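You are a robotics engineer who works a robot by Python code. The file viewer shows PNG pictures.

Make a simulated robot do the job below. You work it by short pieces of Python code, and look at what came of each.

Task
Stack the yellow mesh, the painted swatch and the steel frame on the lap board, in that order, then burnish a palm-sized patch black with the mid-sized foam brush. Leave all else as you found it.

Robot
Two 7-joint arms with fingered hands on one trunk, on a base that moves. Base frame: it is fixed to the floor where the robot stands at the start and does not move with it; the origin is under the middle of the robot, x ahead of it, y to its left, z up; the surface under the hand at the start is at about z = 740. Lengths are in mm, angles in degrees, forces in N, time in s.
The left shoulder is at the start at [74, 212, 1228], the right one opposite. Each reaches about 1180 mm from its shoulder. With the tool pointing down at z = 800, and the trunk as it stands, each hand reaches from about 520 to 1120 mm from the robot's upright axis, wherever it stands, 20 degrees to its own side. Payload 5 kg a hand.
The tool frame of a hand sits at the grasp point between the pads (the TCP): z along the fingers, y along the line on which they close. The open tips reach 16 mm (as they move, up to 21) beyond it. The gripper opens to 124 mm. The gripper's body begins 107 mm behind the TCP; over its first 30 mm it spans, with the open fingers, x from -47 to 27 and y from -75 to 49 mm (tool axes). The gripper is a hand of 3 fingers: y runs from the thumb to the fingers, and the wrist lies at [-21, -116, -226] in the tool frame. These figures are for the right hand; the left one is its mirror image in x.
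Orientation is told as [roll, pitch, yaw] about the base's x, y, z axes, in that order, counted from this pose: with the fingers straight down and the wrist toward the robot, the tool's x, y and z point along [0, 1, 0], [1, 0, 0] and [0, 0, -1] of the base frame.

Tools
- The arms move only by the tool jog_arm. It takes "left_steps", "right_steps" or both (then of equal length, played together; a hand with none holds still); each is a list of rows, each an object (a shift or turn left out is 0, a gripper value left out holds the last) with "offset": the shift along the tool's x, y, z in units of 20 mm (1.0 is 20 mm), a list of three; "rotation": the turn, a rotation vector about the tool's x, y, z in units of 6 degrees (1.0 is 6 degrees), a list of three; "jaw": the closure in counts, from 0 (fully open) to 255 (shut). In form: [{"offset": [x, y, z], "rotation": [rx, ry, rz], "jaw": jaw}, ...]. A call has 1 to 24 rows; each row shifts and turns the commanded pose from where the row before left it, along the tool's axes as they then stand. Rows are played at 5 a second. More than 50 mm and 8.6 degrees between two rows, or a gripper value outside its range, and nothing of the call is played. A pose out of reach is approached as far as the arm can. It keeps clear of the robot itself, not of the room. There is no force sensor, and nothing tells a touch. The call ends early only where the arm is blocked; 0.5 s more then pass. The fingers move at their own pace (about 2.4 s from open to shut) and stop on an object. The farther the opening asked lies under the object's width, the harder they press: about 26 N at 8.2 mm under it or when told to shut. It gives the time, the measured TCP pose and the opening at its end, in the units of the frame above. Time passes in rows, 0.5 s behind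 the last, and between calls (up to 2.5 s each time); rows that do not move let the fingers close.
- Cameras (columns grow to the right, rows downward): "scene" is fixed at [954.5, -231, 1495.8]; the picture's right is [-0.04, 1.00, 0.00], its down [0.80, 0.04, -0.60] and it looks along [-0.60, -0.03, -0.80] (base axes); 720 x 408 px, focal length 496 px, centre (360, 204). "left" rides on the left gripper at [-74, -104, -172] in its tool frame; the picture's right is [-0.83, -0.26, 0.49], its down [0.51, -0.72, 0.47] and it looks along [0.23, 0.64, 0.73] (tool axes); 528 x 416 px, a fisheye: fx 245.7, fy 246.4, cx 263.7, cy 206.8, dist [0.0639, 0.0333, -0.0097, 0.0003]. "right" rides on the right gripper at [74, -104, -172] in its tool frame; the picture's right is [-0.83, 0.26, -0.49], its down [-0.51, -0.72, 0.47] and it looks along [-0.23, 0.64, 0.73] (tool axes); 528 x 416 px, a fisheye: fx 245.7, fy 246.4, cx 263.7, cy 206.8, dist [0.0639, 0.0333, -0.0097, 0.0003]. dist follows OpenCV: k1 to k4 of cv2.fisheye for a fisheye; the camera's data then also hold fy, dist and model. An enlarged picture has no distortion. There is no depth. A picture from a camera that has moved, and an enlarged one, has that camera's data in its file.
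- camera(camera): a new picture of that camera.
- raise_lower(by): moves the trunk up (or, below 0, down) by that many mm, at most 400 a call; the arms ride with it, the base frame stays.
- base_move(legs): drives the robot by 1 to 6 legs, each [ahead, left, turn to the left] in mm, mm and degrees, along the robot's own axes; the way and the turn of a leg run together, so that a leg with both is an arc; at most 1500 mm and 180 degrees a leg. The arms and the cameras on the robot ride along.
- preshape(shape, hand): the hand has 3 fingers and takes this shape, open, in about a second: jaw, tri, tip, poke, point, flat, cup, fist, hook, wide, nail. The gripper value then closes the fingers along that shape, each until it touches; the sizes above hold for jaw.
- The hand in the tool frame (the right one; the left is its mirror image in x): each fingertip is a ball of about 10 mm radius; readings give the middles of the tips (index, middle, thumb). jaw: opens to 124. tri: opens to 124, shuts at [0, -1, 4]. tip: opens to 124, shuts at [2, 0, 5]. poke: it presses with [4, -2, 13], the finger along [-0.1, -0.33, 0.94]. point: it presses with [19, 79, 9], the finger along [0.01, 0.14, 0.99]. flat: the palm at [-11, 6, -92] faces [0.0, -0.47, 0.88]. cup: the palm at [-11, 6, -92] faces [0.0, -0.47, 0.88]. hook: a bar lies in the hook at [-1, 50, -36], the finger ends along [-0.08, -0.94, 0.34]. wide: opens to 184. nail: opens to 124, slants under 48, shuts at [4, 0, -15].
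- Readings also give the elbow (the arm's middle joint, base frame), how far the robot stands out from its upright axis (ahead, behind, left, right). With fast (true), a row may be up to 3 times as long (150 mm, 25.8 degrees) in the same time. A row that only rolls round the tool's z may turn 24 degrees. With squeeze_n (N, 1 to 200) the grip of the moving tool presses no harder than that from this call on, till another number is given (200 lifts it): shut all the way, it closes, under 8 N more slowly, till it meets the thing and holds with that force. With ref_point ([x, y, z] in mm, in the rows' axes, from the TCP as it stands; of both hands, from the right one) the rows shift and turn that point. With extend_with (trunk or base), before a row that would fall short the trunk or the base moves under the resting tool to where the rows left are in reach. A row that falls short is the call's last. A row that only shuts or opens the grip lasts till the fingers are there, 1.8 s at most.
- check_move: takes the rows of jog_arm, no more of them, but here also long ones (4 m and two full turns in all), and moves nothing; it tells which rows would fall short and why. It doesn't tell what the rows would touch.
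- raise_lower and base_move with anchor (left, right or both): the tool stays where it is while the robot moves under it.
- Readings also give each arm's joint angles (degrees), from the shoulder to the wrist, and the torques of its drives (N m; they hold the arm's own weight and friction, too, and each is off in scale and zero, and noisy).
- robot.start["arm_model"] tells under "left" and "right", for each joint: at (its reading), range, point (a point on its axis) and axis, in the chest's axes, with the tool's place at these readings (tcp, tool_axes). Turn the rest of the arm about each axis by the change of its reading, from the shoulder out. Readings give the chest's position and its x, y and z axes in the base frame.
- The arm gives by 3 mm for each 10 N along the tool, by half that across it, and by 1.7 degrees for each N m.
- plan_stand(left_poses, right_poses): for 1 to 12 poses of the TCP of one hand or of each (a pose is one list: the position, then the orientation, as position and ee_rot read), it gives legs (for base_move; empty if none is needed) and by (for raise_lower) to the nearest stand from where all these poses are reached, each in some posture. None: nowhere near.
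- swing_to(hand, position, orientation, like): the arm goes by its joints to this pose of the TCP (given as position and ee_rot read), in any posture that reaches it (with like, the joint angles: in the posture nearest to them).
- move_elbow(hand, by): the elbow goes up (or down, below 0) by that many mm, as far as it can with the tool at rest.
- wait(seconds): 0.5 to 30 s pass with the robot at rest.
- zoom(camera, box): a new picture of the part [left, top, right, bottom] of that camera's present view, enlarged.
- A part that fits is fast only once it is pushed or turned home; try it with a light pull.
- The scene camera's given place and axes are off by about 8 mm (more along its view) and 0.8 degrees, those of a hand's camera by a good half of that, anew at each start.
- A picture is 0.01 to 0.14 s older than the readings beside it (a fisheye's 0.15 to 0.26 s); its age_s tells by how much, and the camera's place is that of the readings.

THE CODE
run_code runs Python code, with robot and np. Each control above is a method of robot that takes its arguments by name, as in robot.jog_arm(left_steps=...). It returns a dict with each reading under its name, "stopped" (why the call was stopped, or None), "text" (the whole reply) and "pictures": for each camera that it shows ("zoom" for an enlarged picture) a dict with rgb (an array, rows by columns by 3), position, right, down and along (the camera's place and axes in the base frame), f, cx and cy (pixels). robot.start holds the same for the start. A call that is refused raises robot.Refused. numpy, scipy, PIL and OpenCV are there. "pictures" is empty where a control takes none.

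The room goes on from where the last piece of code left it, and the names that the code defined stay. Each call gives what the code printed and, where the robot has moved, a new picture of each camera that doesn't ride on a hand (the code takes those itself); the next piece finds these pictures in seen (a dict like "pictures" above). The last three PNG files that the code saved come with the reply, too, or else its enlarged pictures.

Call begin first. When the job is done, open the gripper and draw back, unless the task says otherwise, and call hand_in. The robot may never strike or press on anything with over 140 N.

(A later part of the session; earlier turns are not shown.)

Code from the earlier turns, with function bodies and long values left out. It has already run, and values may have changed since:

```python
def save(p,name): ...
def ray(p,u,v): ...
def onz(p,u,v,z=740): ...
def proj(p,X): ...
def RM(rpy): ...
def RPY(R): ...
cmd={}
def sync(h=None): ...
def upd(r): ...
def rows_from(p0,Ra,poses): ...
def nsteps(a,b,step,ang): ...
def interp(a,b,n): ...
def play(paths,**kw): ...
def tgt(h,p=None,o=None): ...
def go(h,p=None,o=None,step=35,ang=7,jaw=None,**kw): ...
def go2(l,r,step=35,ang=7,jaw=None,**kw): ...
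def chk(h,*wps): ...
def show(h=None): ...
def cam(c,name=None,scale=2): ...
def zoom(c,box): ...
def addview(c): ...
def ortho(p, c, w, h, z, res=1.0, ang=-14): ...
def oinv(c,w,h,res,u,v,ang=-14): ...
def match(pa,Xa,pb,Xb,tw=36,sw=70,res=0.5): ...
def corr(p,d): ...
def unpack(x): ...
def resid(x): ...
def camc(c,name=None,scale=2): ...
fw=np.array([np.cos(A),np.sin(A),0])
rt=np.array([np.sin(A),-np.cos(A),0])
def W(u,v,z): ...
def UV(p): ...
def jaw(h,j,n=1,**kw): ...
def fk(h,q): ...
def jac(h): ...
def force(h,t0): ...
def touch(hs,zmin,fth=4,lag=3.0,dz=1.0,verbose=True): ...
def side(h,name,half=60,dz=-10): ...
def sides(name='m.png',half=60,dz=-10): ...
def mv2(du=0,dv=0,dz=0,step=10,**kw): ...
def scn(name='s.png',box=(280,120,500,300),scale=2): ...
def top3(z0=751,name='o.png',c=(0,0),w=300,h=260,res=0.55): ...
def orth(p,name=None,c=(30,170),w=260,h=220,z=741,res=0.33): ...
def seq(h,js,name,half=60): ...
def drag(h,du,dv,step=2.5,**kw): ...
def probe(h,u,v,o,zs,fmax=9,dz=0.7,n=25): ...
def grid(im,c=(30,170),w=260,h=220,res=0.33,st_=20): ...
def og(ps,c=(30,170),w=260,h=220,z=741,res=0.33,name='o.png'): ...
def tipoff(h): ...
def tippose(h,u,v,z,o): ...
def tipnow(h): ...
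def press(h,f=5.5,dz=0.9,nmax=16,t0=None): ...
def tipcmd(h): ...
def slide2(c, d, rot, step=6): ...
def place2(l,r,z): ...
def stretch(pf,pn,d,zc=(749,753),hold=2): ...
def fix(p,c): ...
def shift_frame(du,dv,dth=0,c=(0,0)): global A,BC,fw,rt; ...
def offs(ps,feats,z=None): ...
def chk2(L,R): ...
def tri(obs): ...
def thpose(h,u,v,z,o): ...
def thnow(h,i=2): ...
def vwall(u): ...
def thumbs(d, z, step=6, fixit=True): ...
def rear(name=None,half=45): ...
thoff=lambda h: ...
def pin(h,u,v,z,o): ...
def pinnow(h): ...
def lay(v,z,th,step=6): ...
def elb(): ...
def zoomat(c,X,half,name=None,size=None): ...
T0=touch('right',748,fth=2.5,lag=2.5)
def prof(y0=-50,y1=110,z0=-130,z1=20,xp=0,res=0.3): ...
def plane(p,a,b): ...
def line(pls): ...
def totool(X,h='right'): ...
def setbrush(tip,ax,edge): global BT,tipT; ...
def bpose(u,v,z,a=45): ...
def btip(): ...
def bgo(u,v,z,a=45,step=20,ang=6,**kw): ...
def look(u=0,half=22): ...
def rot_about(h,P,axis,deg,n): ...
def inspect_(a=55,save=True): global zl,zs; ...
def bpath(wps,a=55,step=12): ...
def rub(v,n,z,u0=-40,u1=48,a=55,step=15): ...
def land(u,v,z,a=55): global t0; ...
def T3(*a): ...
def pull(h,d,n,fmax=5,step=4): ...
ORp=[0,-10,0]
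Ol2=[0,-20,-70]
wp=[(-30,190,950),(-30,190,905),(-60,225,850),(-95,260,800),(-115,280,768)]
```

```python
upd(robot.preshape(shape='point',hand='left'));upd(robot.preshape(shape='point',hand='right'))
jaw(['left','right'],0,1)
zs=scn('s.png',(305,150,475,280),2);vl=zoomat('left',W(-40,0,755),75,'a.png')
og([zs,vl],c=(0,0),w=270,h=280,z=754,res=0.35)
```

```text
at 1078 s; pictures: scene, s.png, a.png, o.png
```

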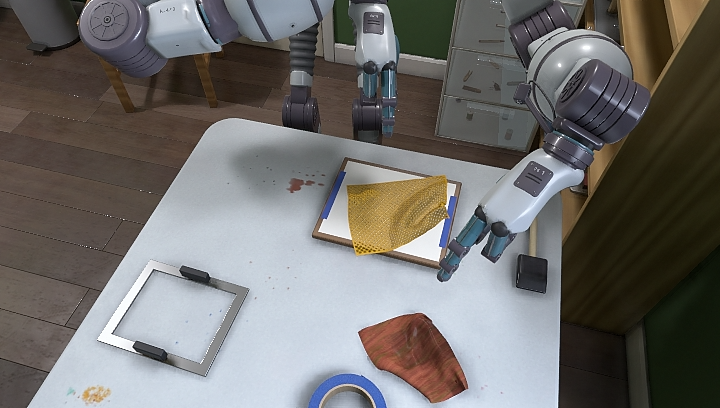

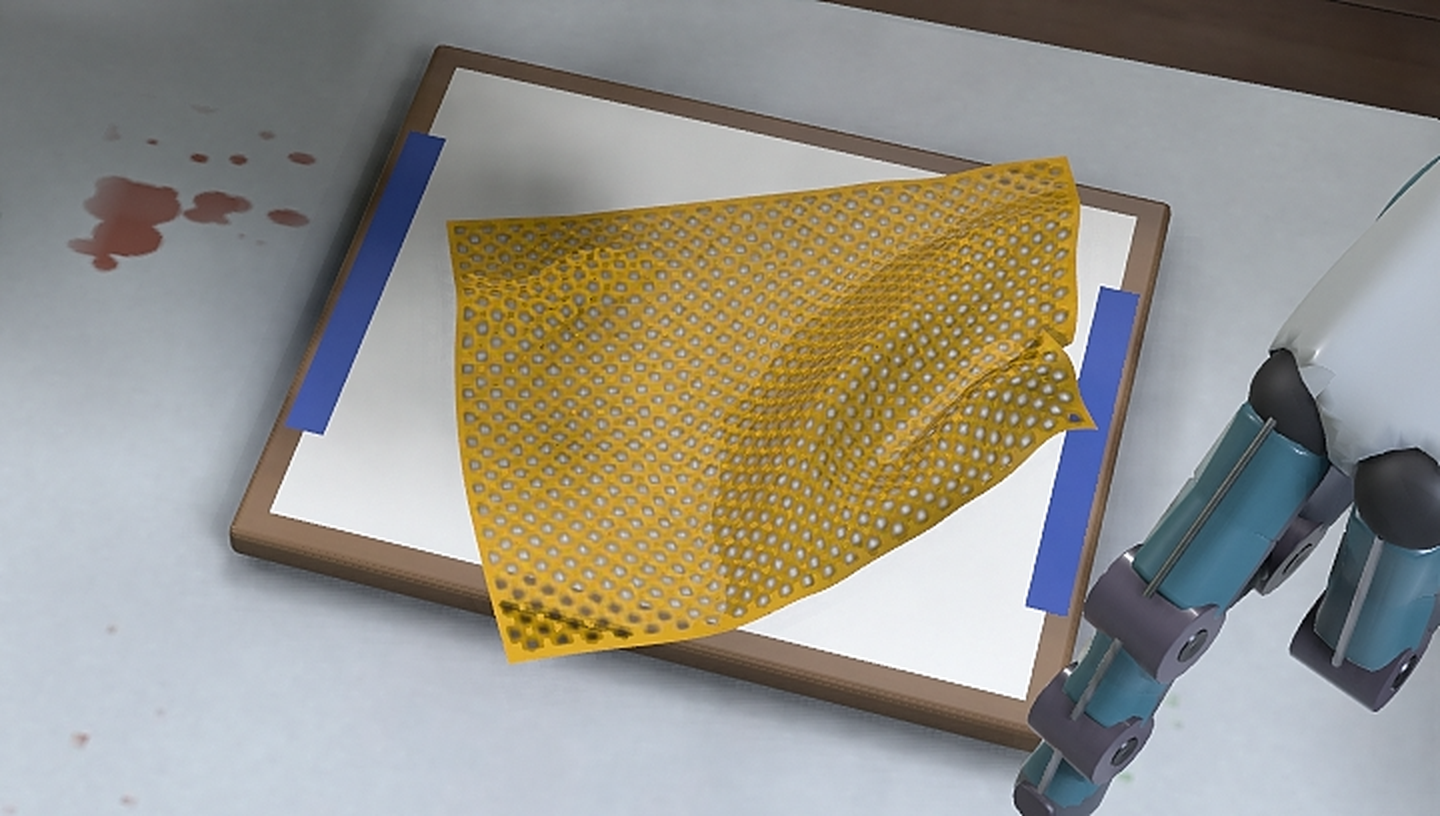

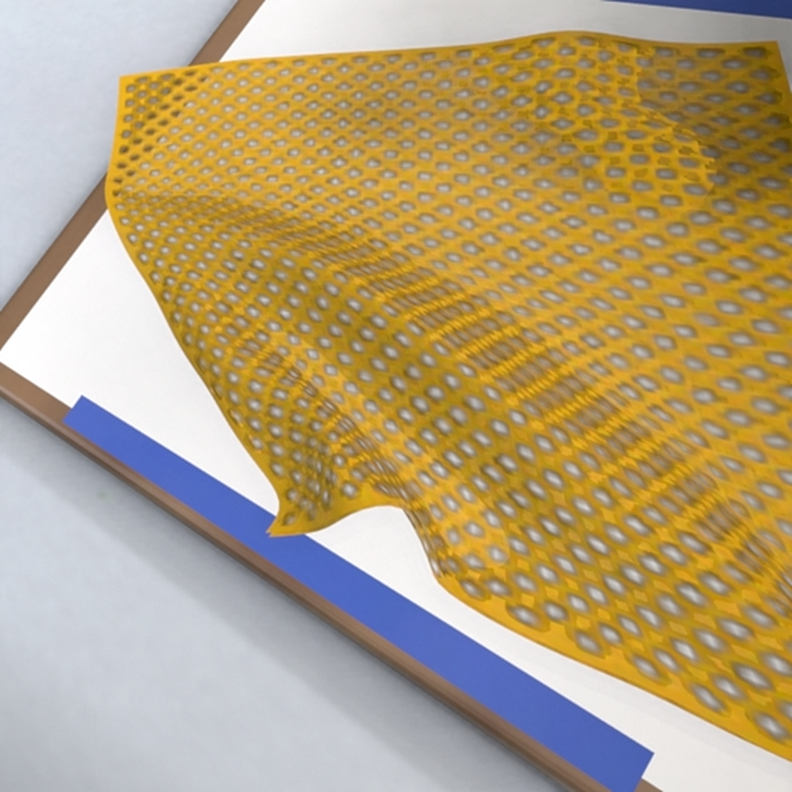

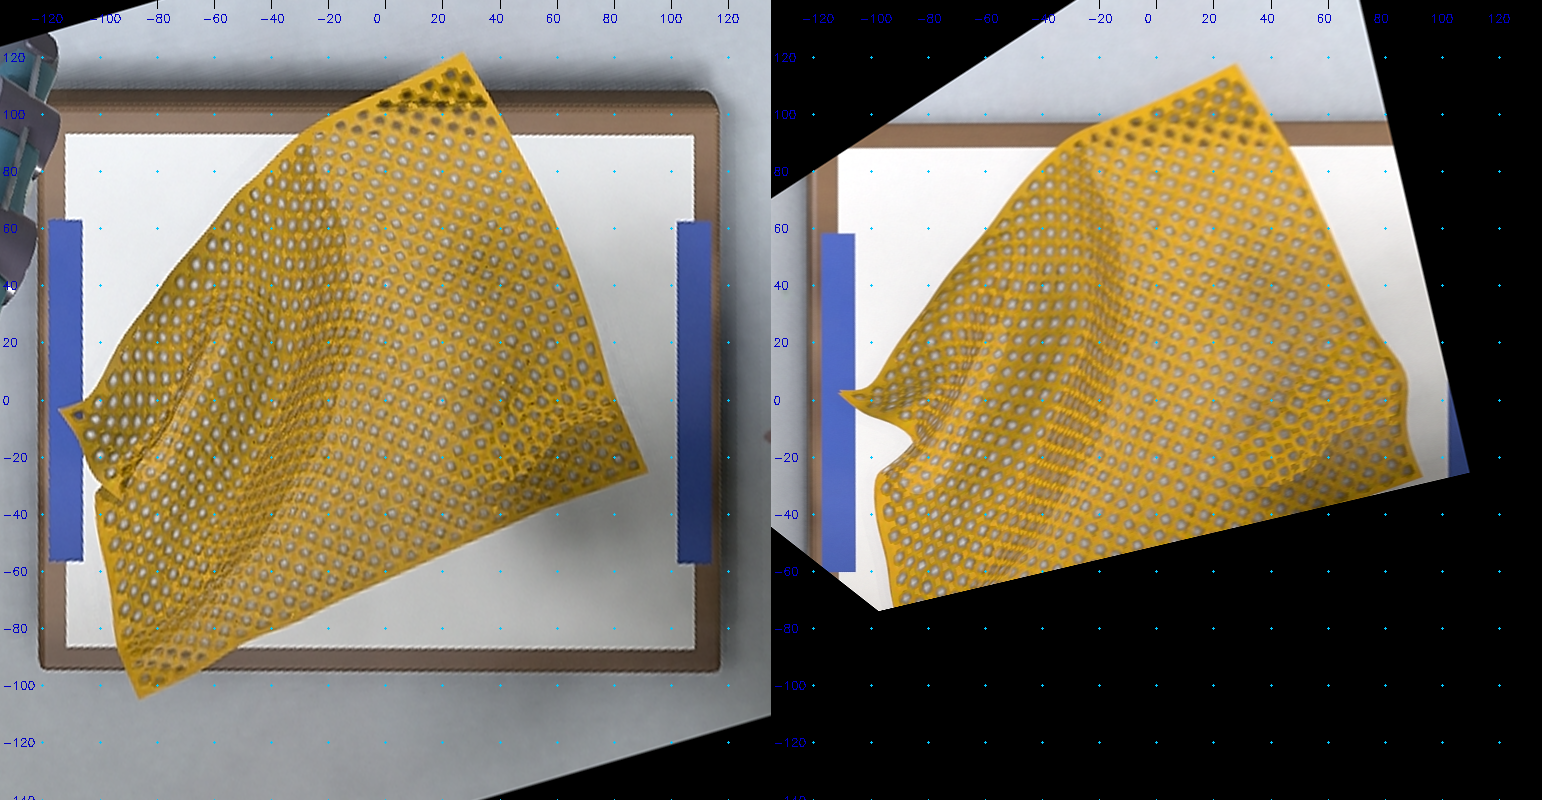

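```python
OA2=[0,-8,-55];OB2=[0,-8,15]
def place(l,r,z=768,ol=None,orr=None):
    ol=ol or OA2;orr=orr or OB2
    go2(tippose('left',*l,max(tipcmd('left')[2],z+45),ol),tippose('right',*r,max(tipcmd('right')[2],z+45),orr),step=30)
    go2(tippose('left',*l,z+15,ol),tippose('right',*r,z+15,orr),step=15)
    go2(tippose('left',*l,z,ol),tippose('right',*r,z,orr),step=5)
place((-96,2),(72,-16))
T0['right']=press('right',6);T0['left']=press('left',6);elb()
vr=zoomat('right',W(-70,0,760),65,'r.png');zs=scn('s.png',(305,150,475,280),2)
```

```text
right press [-0.6 -0.  -0.3 -1.   2.1  3.4  3.8  5.4  6.4] tip [ 71.5 -15.2 764. ] lag 1.0
left press [-0.7 -0.7 -1.1 -1.  -0.3  0.6  2.   3.9  4.5  5.1  6.3] tip [-97.5   2.4 764.2] lag 3.0
L elbow [-109.0, 141.4, 852.8] out y 229 R elbow [147.5, -813.5, 972.6]
at 1094 s; pictures: scene, r.png, s.png
```

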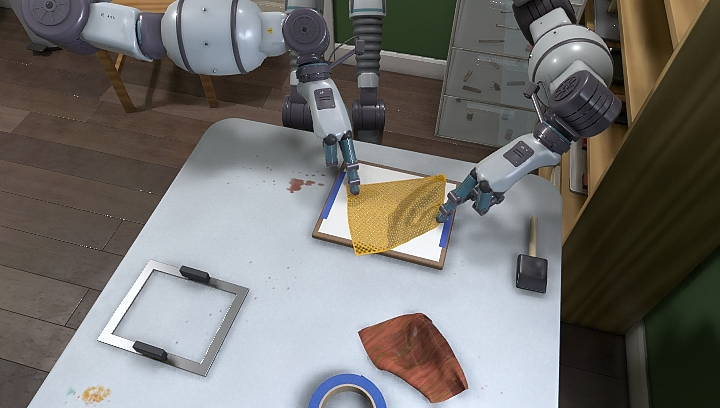

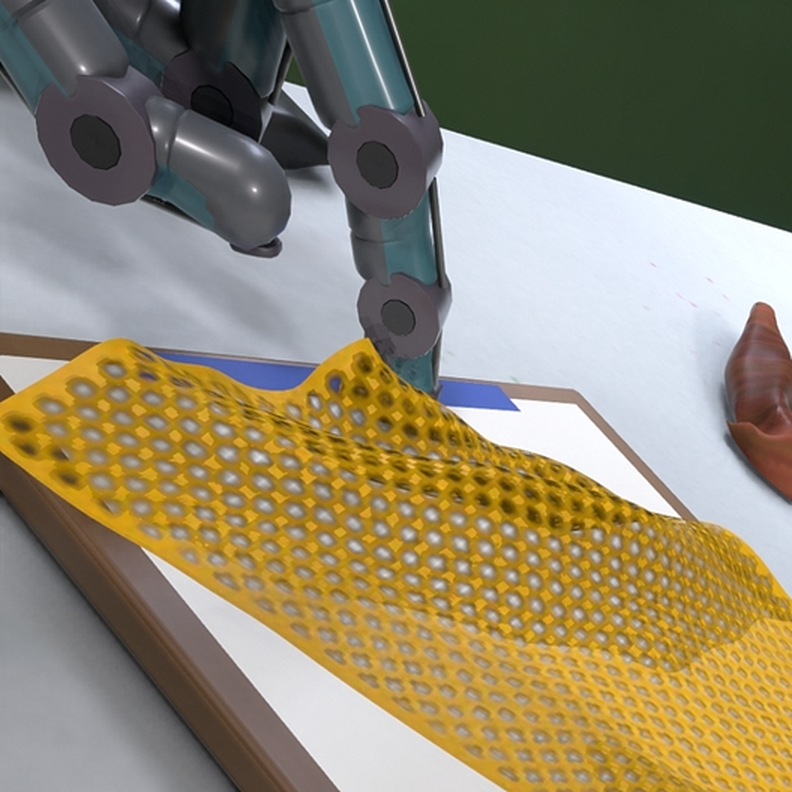

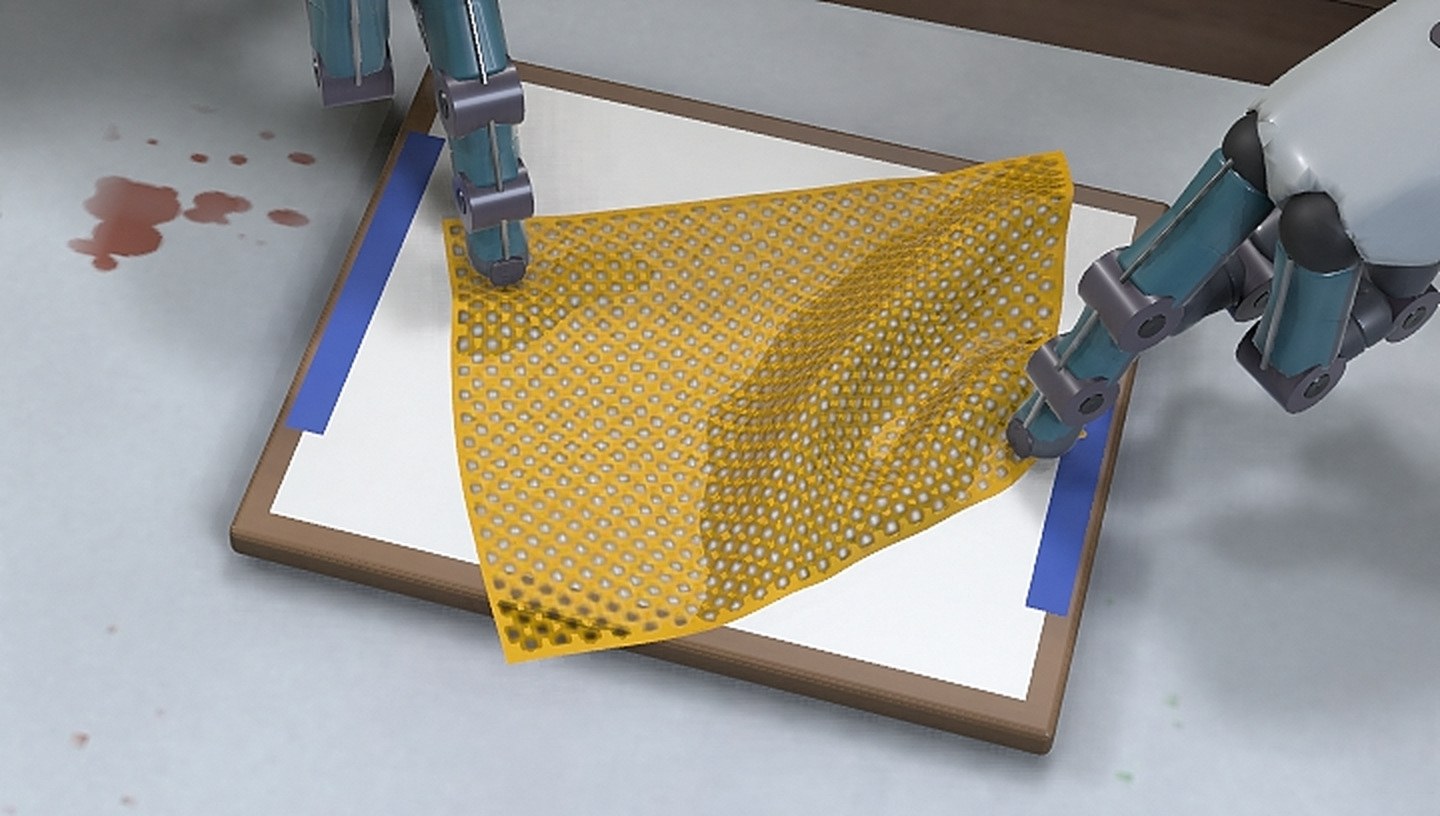

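```python
def tips_to(l=None,r=None,step=4):
    T={}
    for h,q in(('left',l),('right',r)):
        c=tipcmd(h);q=c[:2] if q is None else q
        T[h]=(W(q[0],q[1],c[2])-cmd[h][1]@tipoff(h),cmd[h][1])
    go2(T['left'],T['right'],step=step)
    for h in T:
        f=force(h,T0[h]);print(h,tipnow(h),'f uvz',np.array([f@rt,f@fw,f[2]]))
tips_to((-93,40),(81,-45))
z0=scn('s0.png',(305,150,475,280),1.5)
tips_to((-85,66),(84,-62))
zs=scn('s.png',(305,150,475,280),1.5);vr=zoomat('right',W(-30,20,760),80,'r.png');elb()
```

```text
left [-95.5  41.2 764. ] f uvz [ 0.1 -5.5  5.1]
right [ 81.6 -44.3 764.1] f uvz [-2.6  3.7  6.6]
left [-87.3  66.7 764. ] f uvz [-2.1 -8.9  5.9]
right [ 84.7 -59.7 763.4] f uvz [-4.   4.9  7.5]
L elbow [-44.7, 117.0, 853.6] out y 204 R elbow [135.1, -812.5, 962.1]
at 1099 s; pictures: scene, s0.png, s.png, r.png
```

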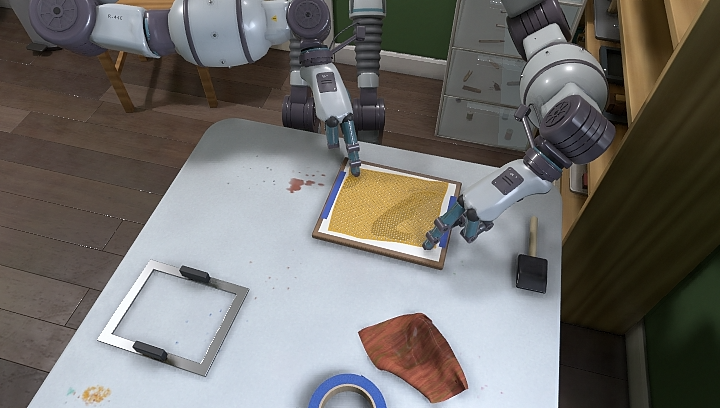

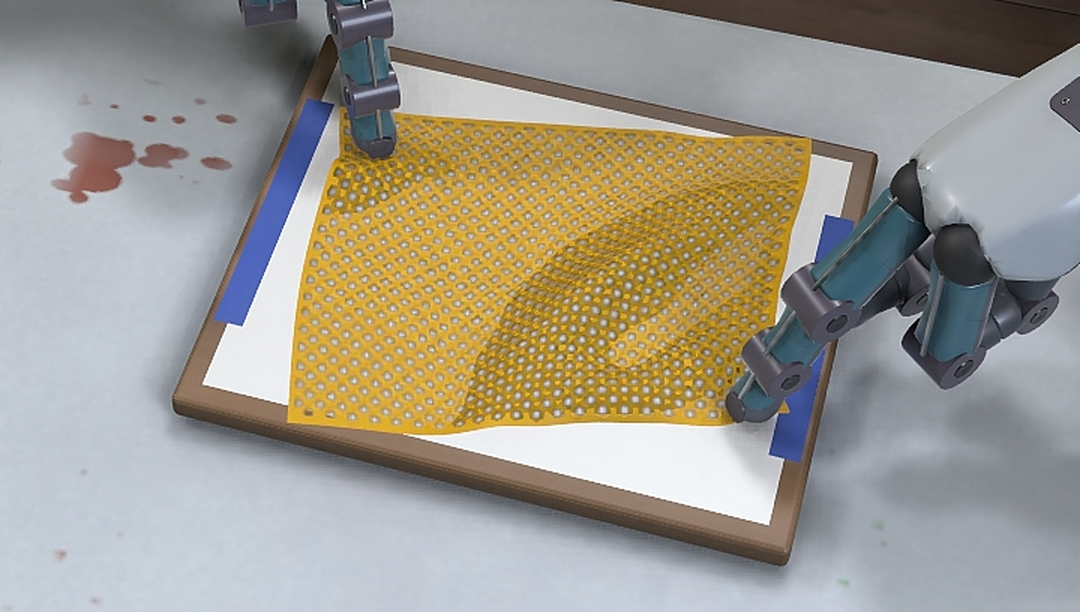

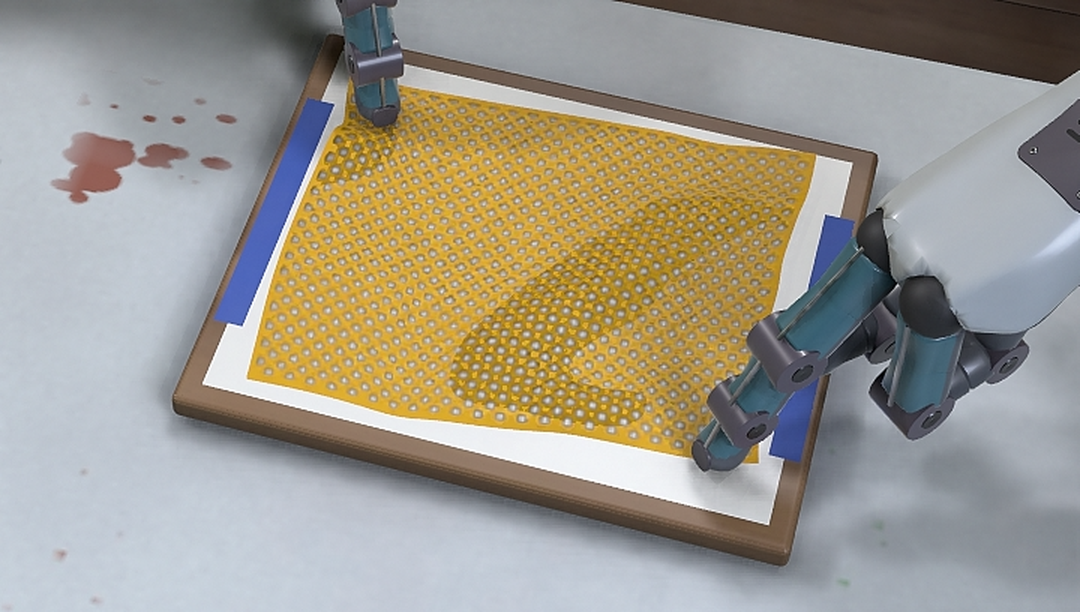

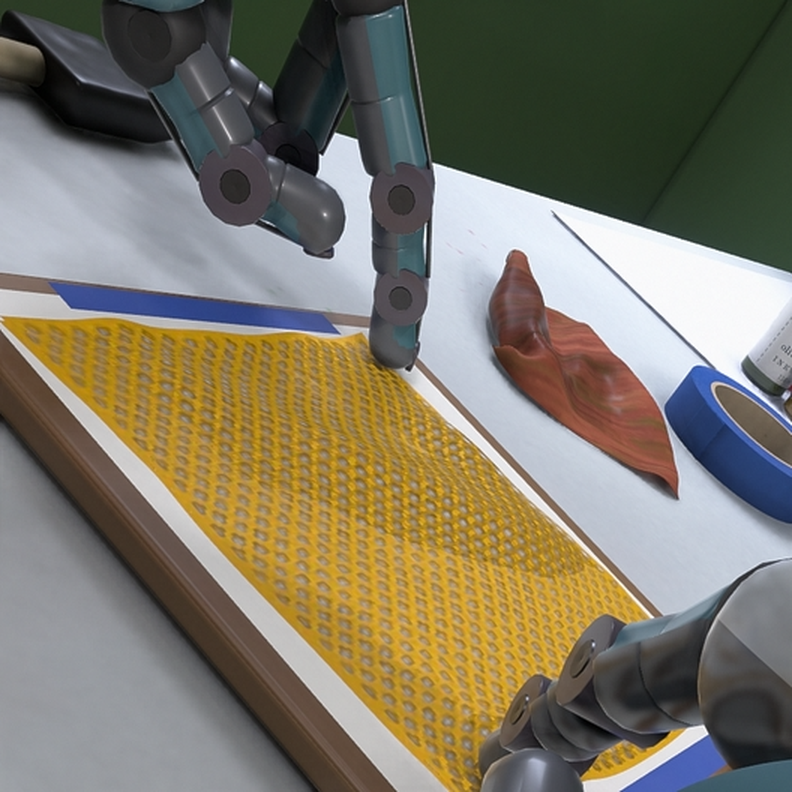

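```python
tips_to((-88,72),(86,-64),step=2)
upd(robot.wait(seconds=2))
z0=scn('s0.png',(305,150,475,280),1.5)
mv2(dz=9,step=1.5);mv2(dz=50,step=15)
go2(tippose('left',-150,40,830,OA2),tippose('right',150,-60,830,OB2),step=30)
zs=scn('s.png',(305,150,475,280),1.5);vr=zoomat('right',W(-10,10,755),75,'r.png');vl=zoomat('left',W(0,0,755),75)
og([zs,vl],c=(0,0),w=270,h=230,z=753,res=0.35)
```

```text
left [-89.2  70.1 763.4] f uvz [-0.9 -9.2  5.4]
right [ 86.5 -60.8 763. ] f uvz [-2.5  2.9  6.5]
at 1107 s; pictures: scene, s.png, r.png, o.png
```

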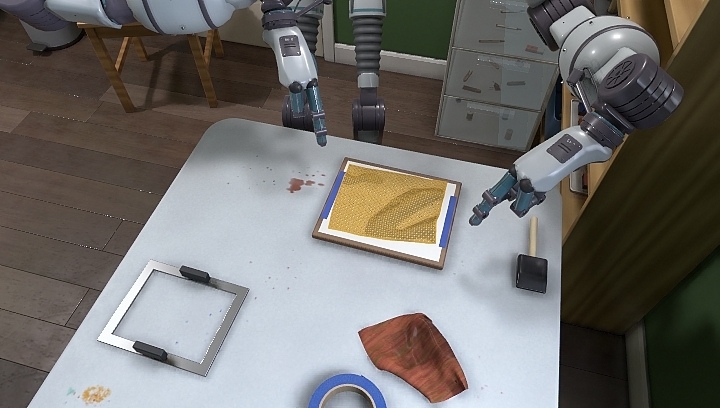

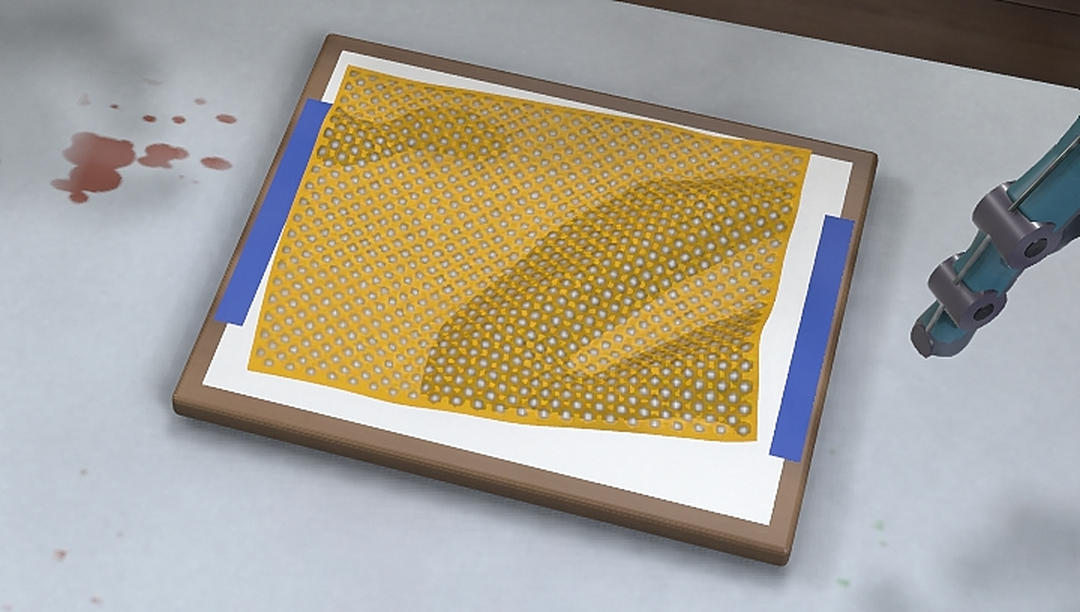

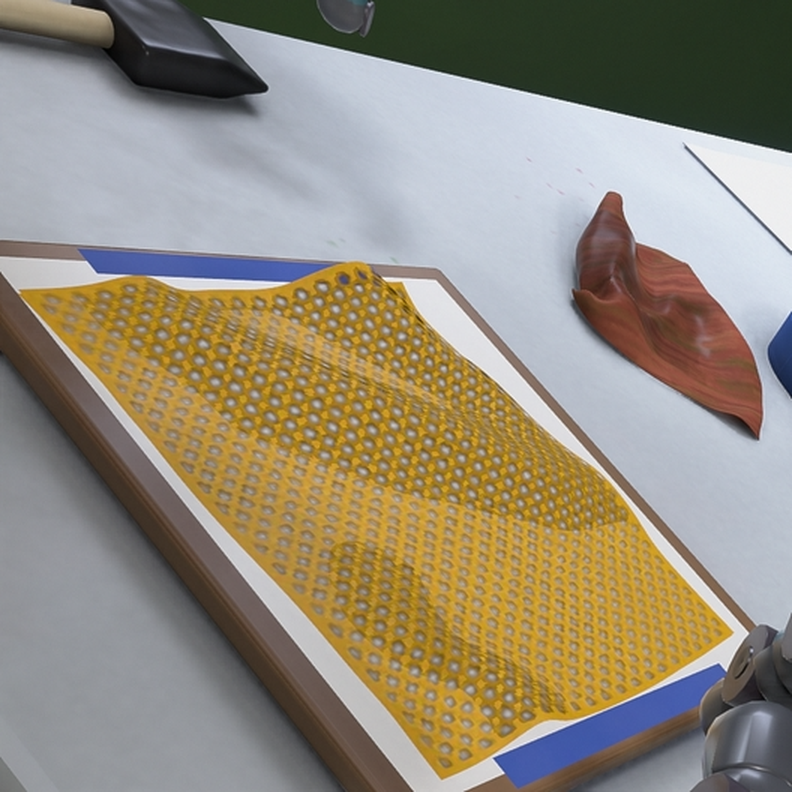

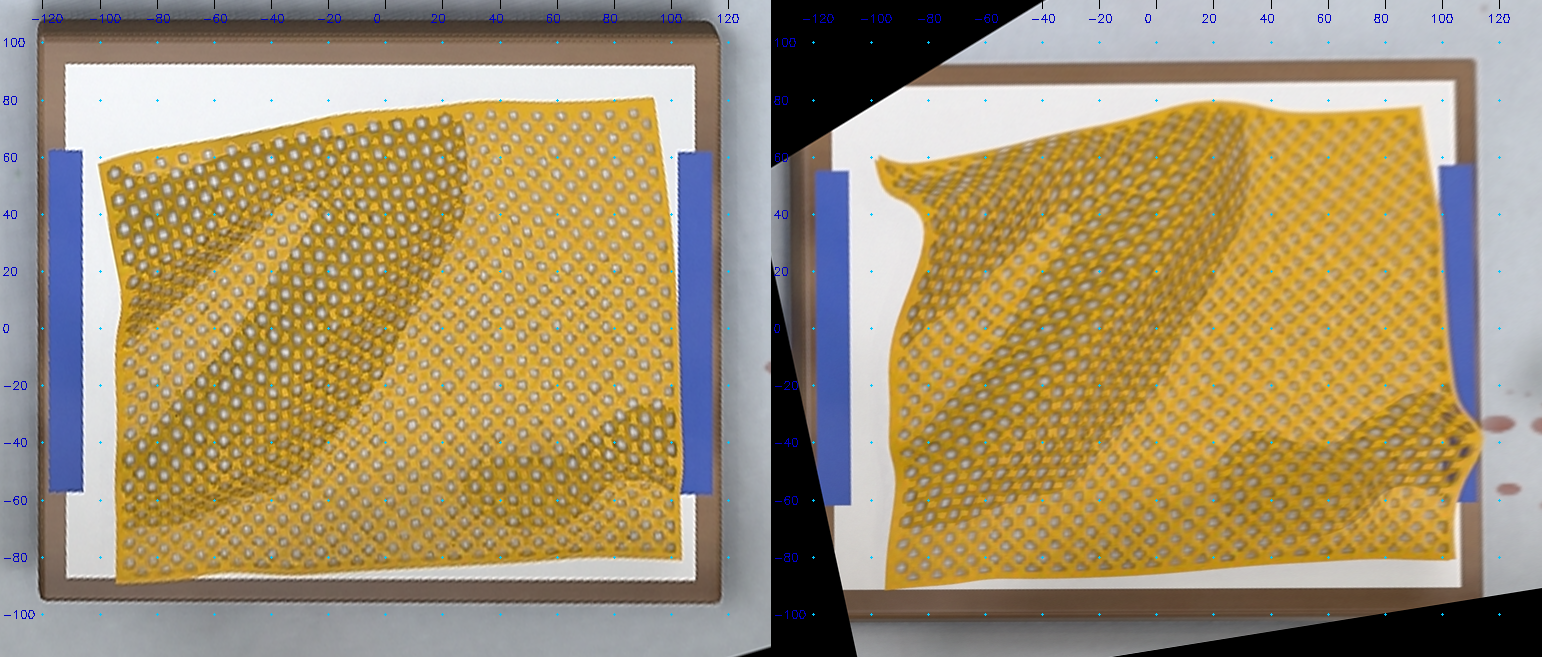

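```python
OA3=[0,-8,-75];OB3=[0,-8,35]
print(chk2([tippose('left',-89,48,810,OA3),tippose('left',-89,48,762,OA3)],[tippose('right',-82,-77,810,OB3),tippose('right',-82,-77,762,OB3)]))
place((-89,48),(-82,-77),ol=OA3,orr=OB3)
T0['right']=press('right',6);T0['left']=press('left',6);elb()
tips_to((-88,70),(-85,-72),step=2.5)
z0=scn('s0.png',(305,150,475,280),1.5)
upd(robot.wait(seconds=20))
for h in T0: f=force(h,T0[h]);print(h,tipnow(h),np.array([f@rt,f@fw,f[2]]))
mv2(dz=9,step=1.5);mv2(dz=50,step=15)
go2(tippose('left',-150,40,830,OA2),tippose('right',150,-60,830,OB2),step=30)
zs=scn('s.png',(305,150,475,280),1.5);vr=zoomat('right',W(-10,10,755),75,'r.png')
```

```text
every row is in reach
left fingertips at the last pose, as now bent (base frame): [[460.0, -127.0, 763.0], [468.0, -27.0, 821.0], [445.0, -85.0, 790.0]]
right fingertips at the last pose, as now bent (base frame): [[338.0, -108.0, 762.0], [279.0, -190.0, 819.0], [298.0, -131.0, 788.0]]
right press [1.  1.  2.3 3.7 3.6 5.1 6.9] tip [-81.  -74.  765.5] lag 1.0
left press [ 1.   0.2 -0.1  0.1  0.4  1.   2.5  3.4  3.5  3.5  5.4  6.8] tip [-92.7  47.5 764. ] lag 3.2
L elbow [4.4, 117.2, 882.0] out y 220 R elbow [196.0, -713.5, 971.0]
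left [-89.7  68.5 762. ] f uvz [-0.  -5.2  6.9]
right [-82.  -71.9 764.6] f uvz [ 2.1 -1.   6.8]
right [-82.7 -70.5 764.2] [2.8 0.7 6.6]
left [-91.1  69.7 762.4] [-0.2 -3.8  6.5]
at 1152 s; pictures: scene, s0.png, s.png, r.png
```

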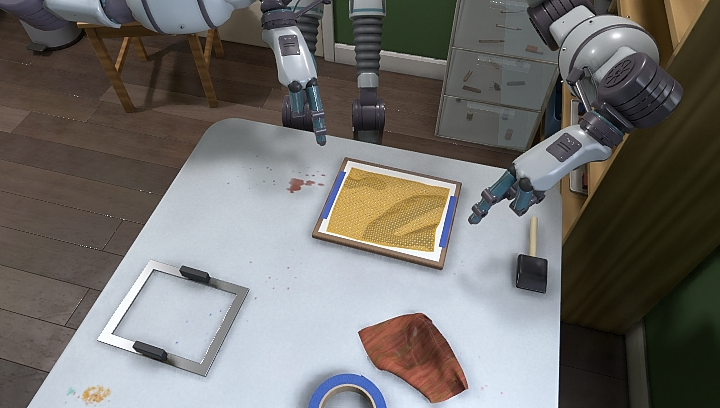

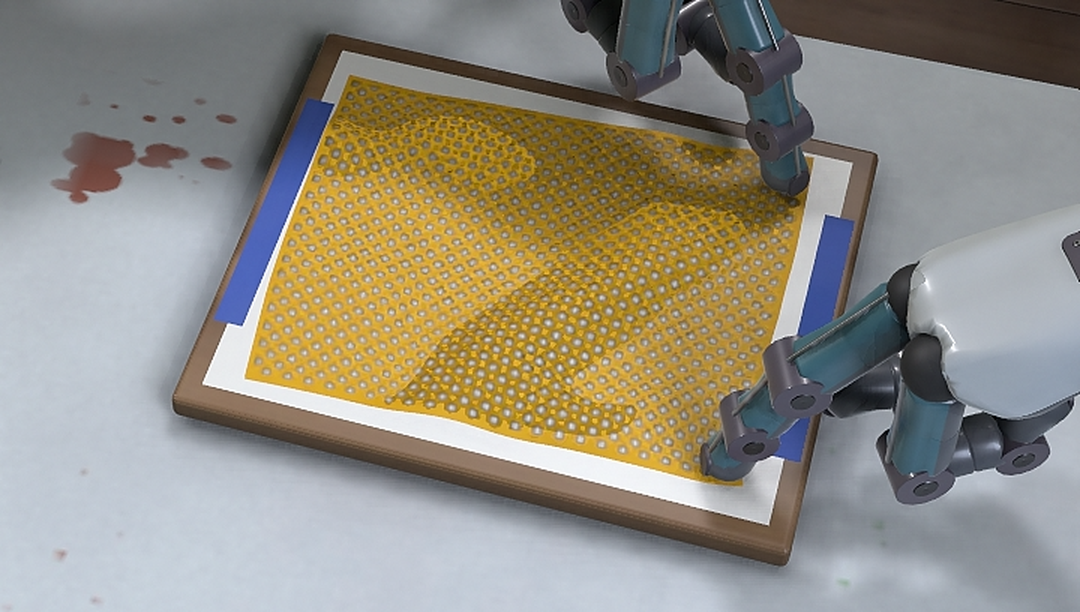

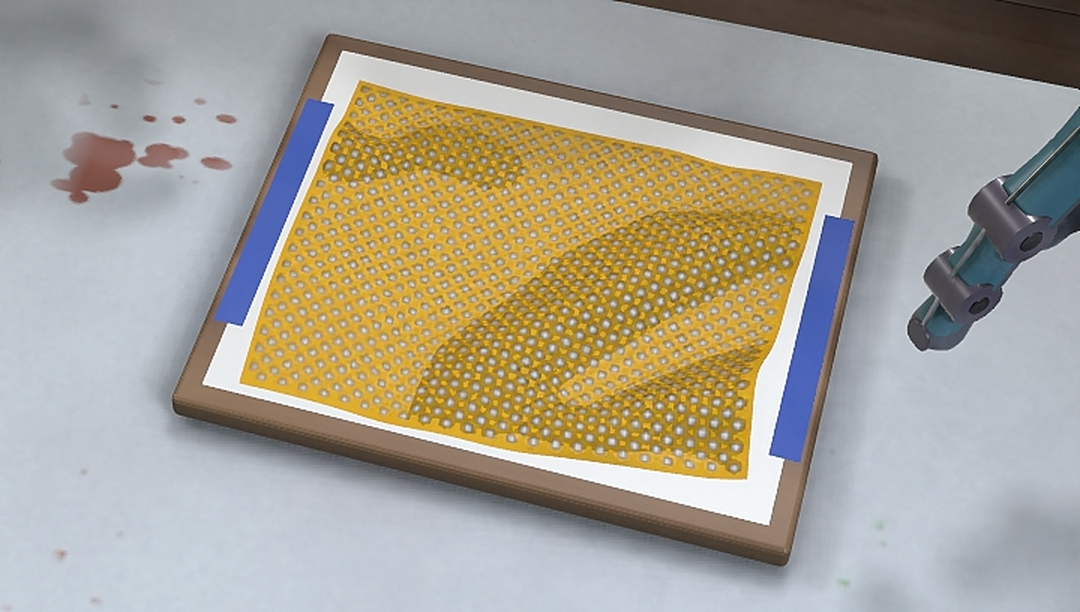

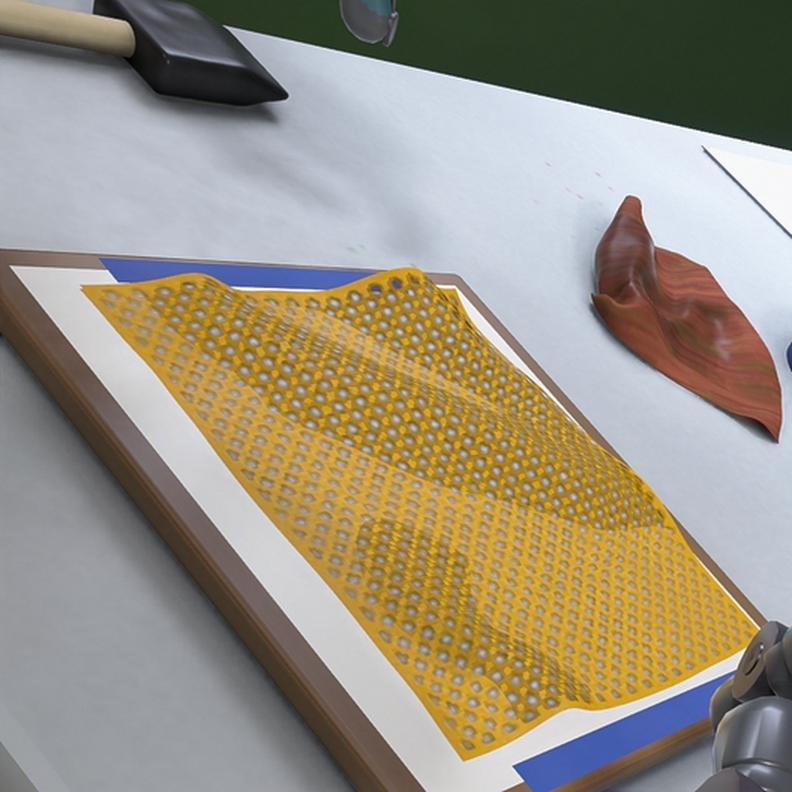

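```python
og([zs],c=(0,0),w=270,h=230,z=753,res=0.45,name='o.png')
upd(robot.preshape(shape='tip',hand='left'));upd(robot.preshape(shape='tip',hand='right'))
go2((W(-200,90,880),[0,-10,-25]),(W(130,230,850),[0,-15,65]),step=30);elb()
zs=scn('s.png',(340,300,500,408),2);vl=zoomat('left',W(-110,240,755),70,'a.png');vr=zoomat('right',W(-110,240,755),50,'r.png')
```

```text
L elbow [9.8, 113.7, 879.9] out y 191 R elbow [200.8, -835.8, 1125.5]
at 1159 s; pictures: scene, s.png, a.png, r.png
```

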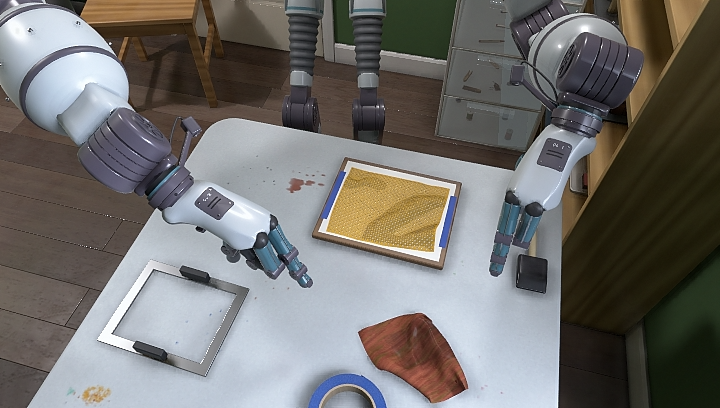

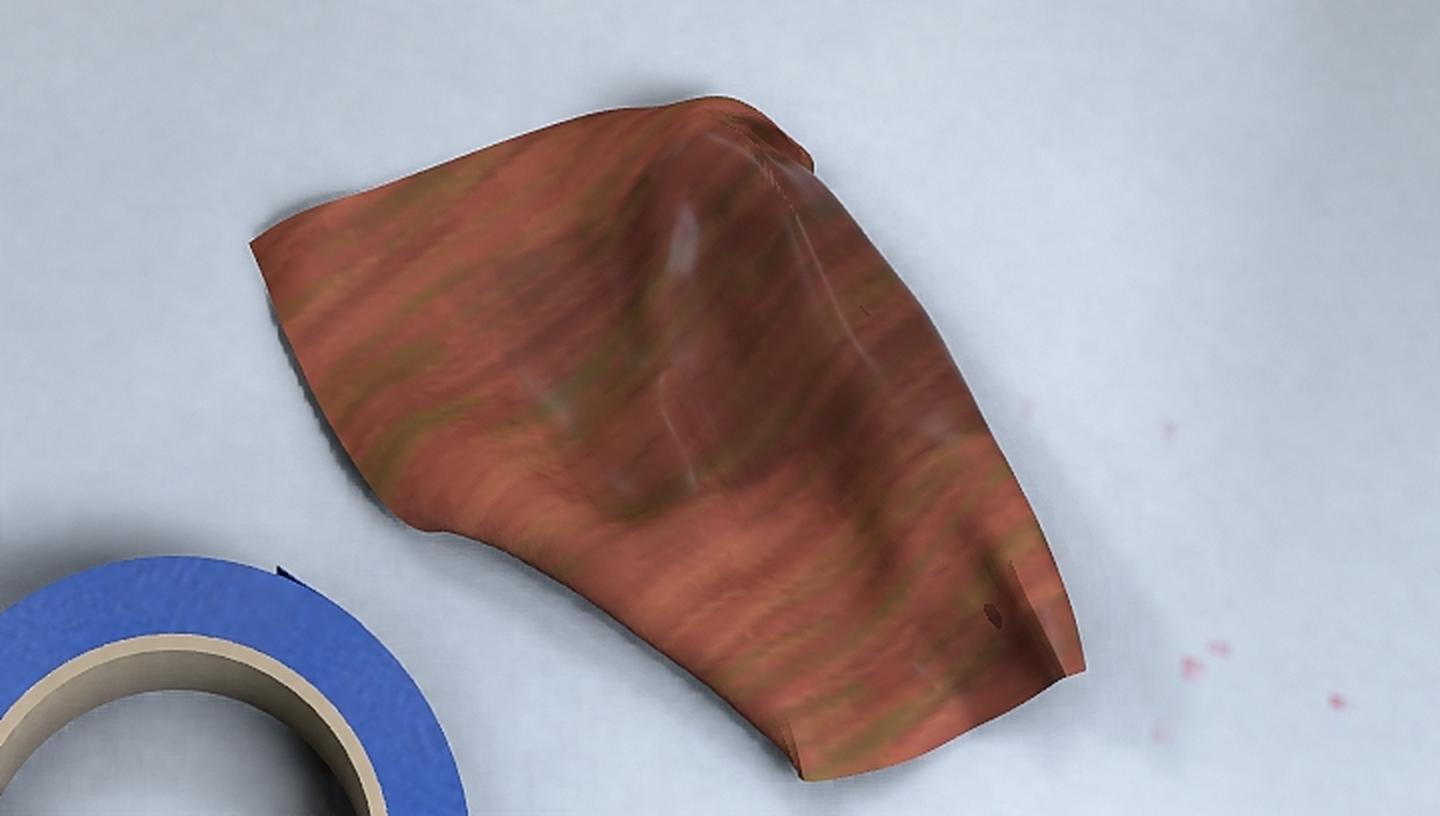

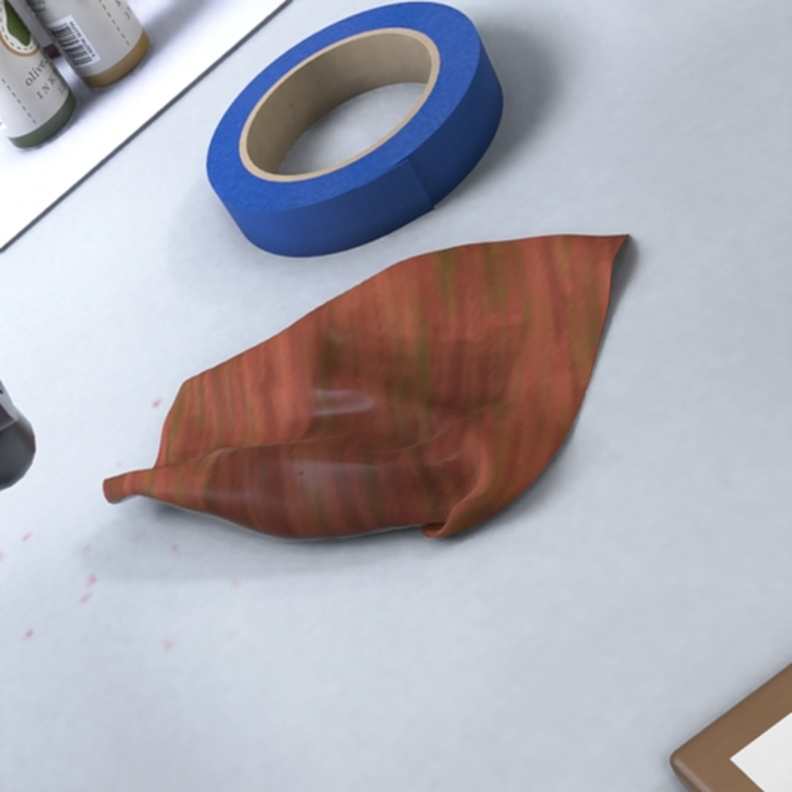

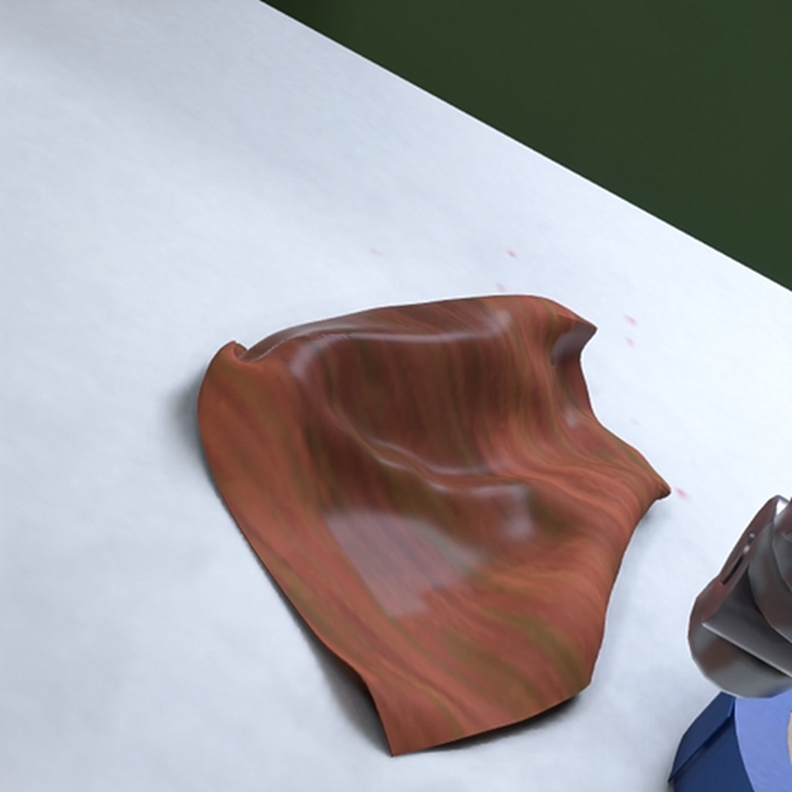

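```python
a1=T3((zs,(1075,672),2),(vl,(112,490),1.5),(vr,(592,325),1.5))
a2=T3((zs,(1030,562),2),(vl,(160,482),1.5))
cNR=T3((zs,(250,243),2),(vl,(629,235),1.5),(vr,(392,755),1.5))
print('fin dir',np.degrees(np.arctan2(-(a1-a2)[0],(a1-a2)[1])))
```

```text
[-192.7  293.2  752.1] [1.2, 3.5, 3.2]
[-178.8  274.8  753.3] [3.0, 3.0]
[-13.  248.6 737.2] [0.7, 1.8, 1.7]
fin dir 37.03199079546056
at 1159 s; pictures: none, as the robot has not moved
```

```python
Ol3=[0,-10,-62]
print(chk('left',pin('left',-186,284,830,Ol3),pin('left',-186,284,752,Ol3)))
jaw('left',185,1)
go('left',*pin('left',-186,250,850,[0,-10,-45]),step=30)
w1=zoomat('left',W(-186,284,755),45,'a0.png')
go('left',*pin('left',-186,284,800,Ol3),step=20);elb()
w2=zoomat('left',W(-186,284,755),45,'a.png');vr=zoomat('right',W(-180,280,765),26,'r.png')
```

```text
every row is in reach
left fingertips at the last pose, as now bent (base frame): [[745.0, -153.0, 767.0], [717.0, -71.0, 813.0], [679.0, -27.0, 743.0]]
L elbow [218.9, -8.3, 1024.3] out y 142 R elbow [200.8, -835.8, 1125.5]
at 1168 s; pictures: scene, a0.png, a.png, r.png
```

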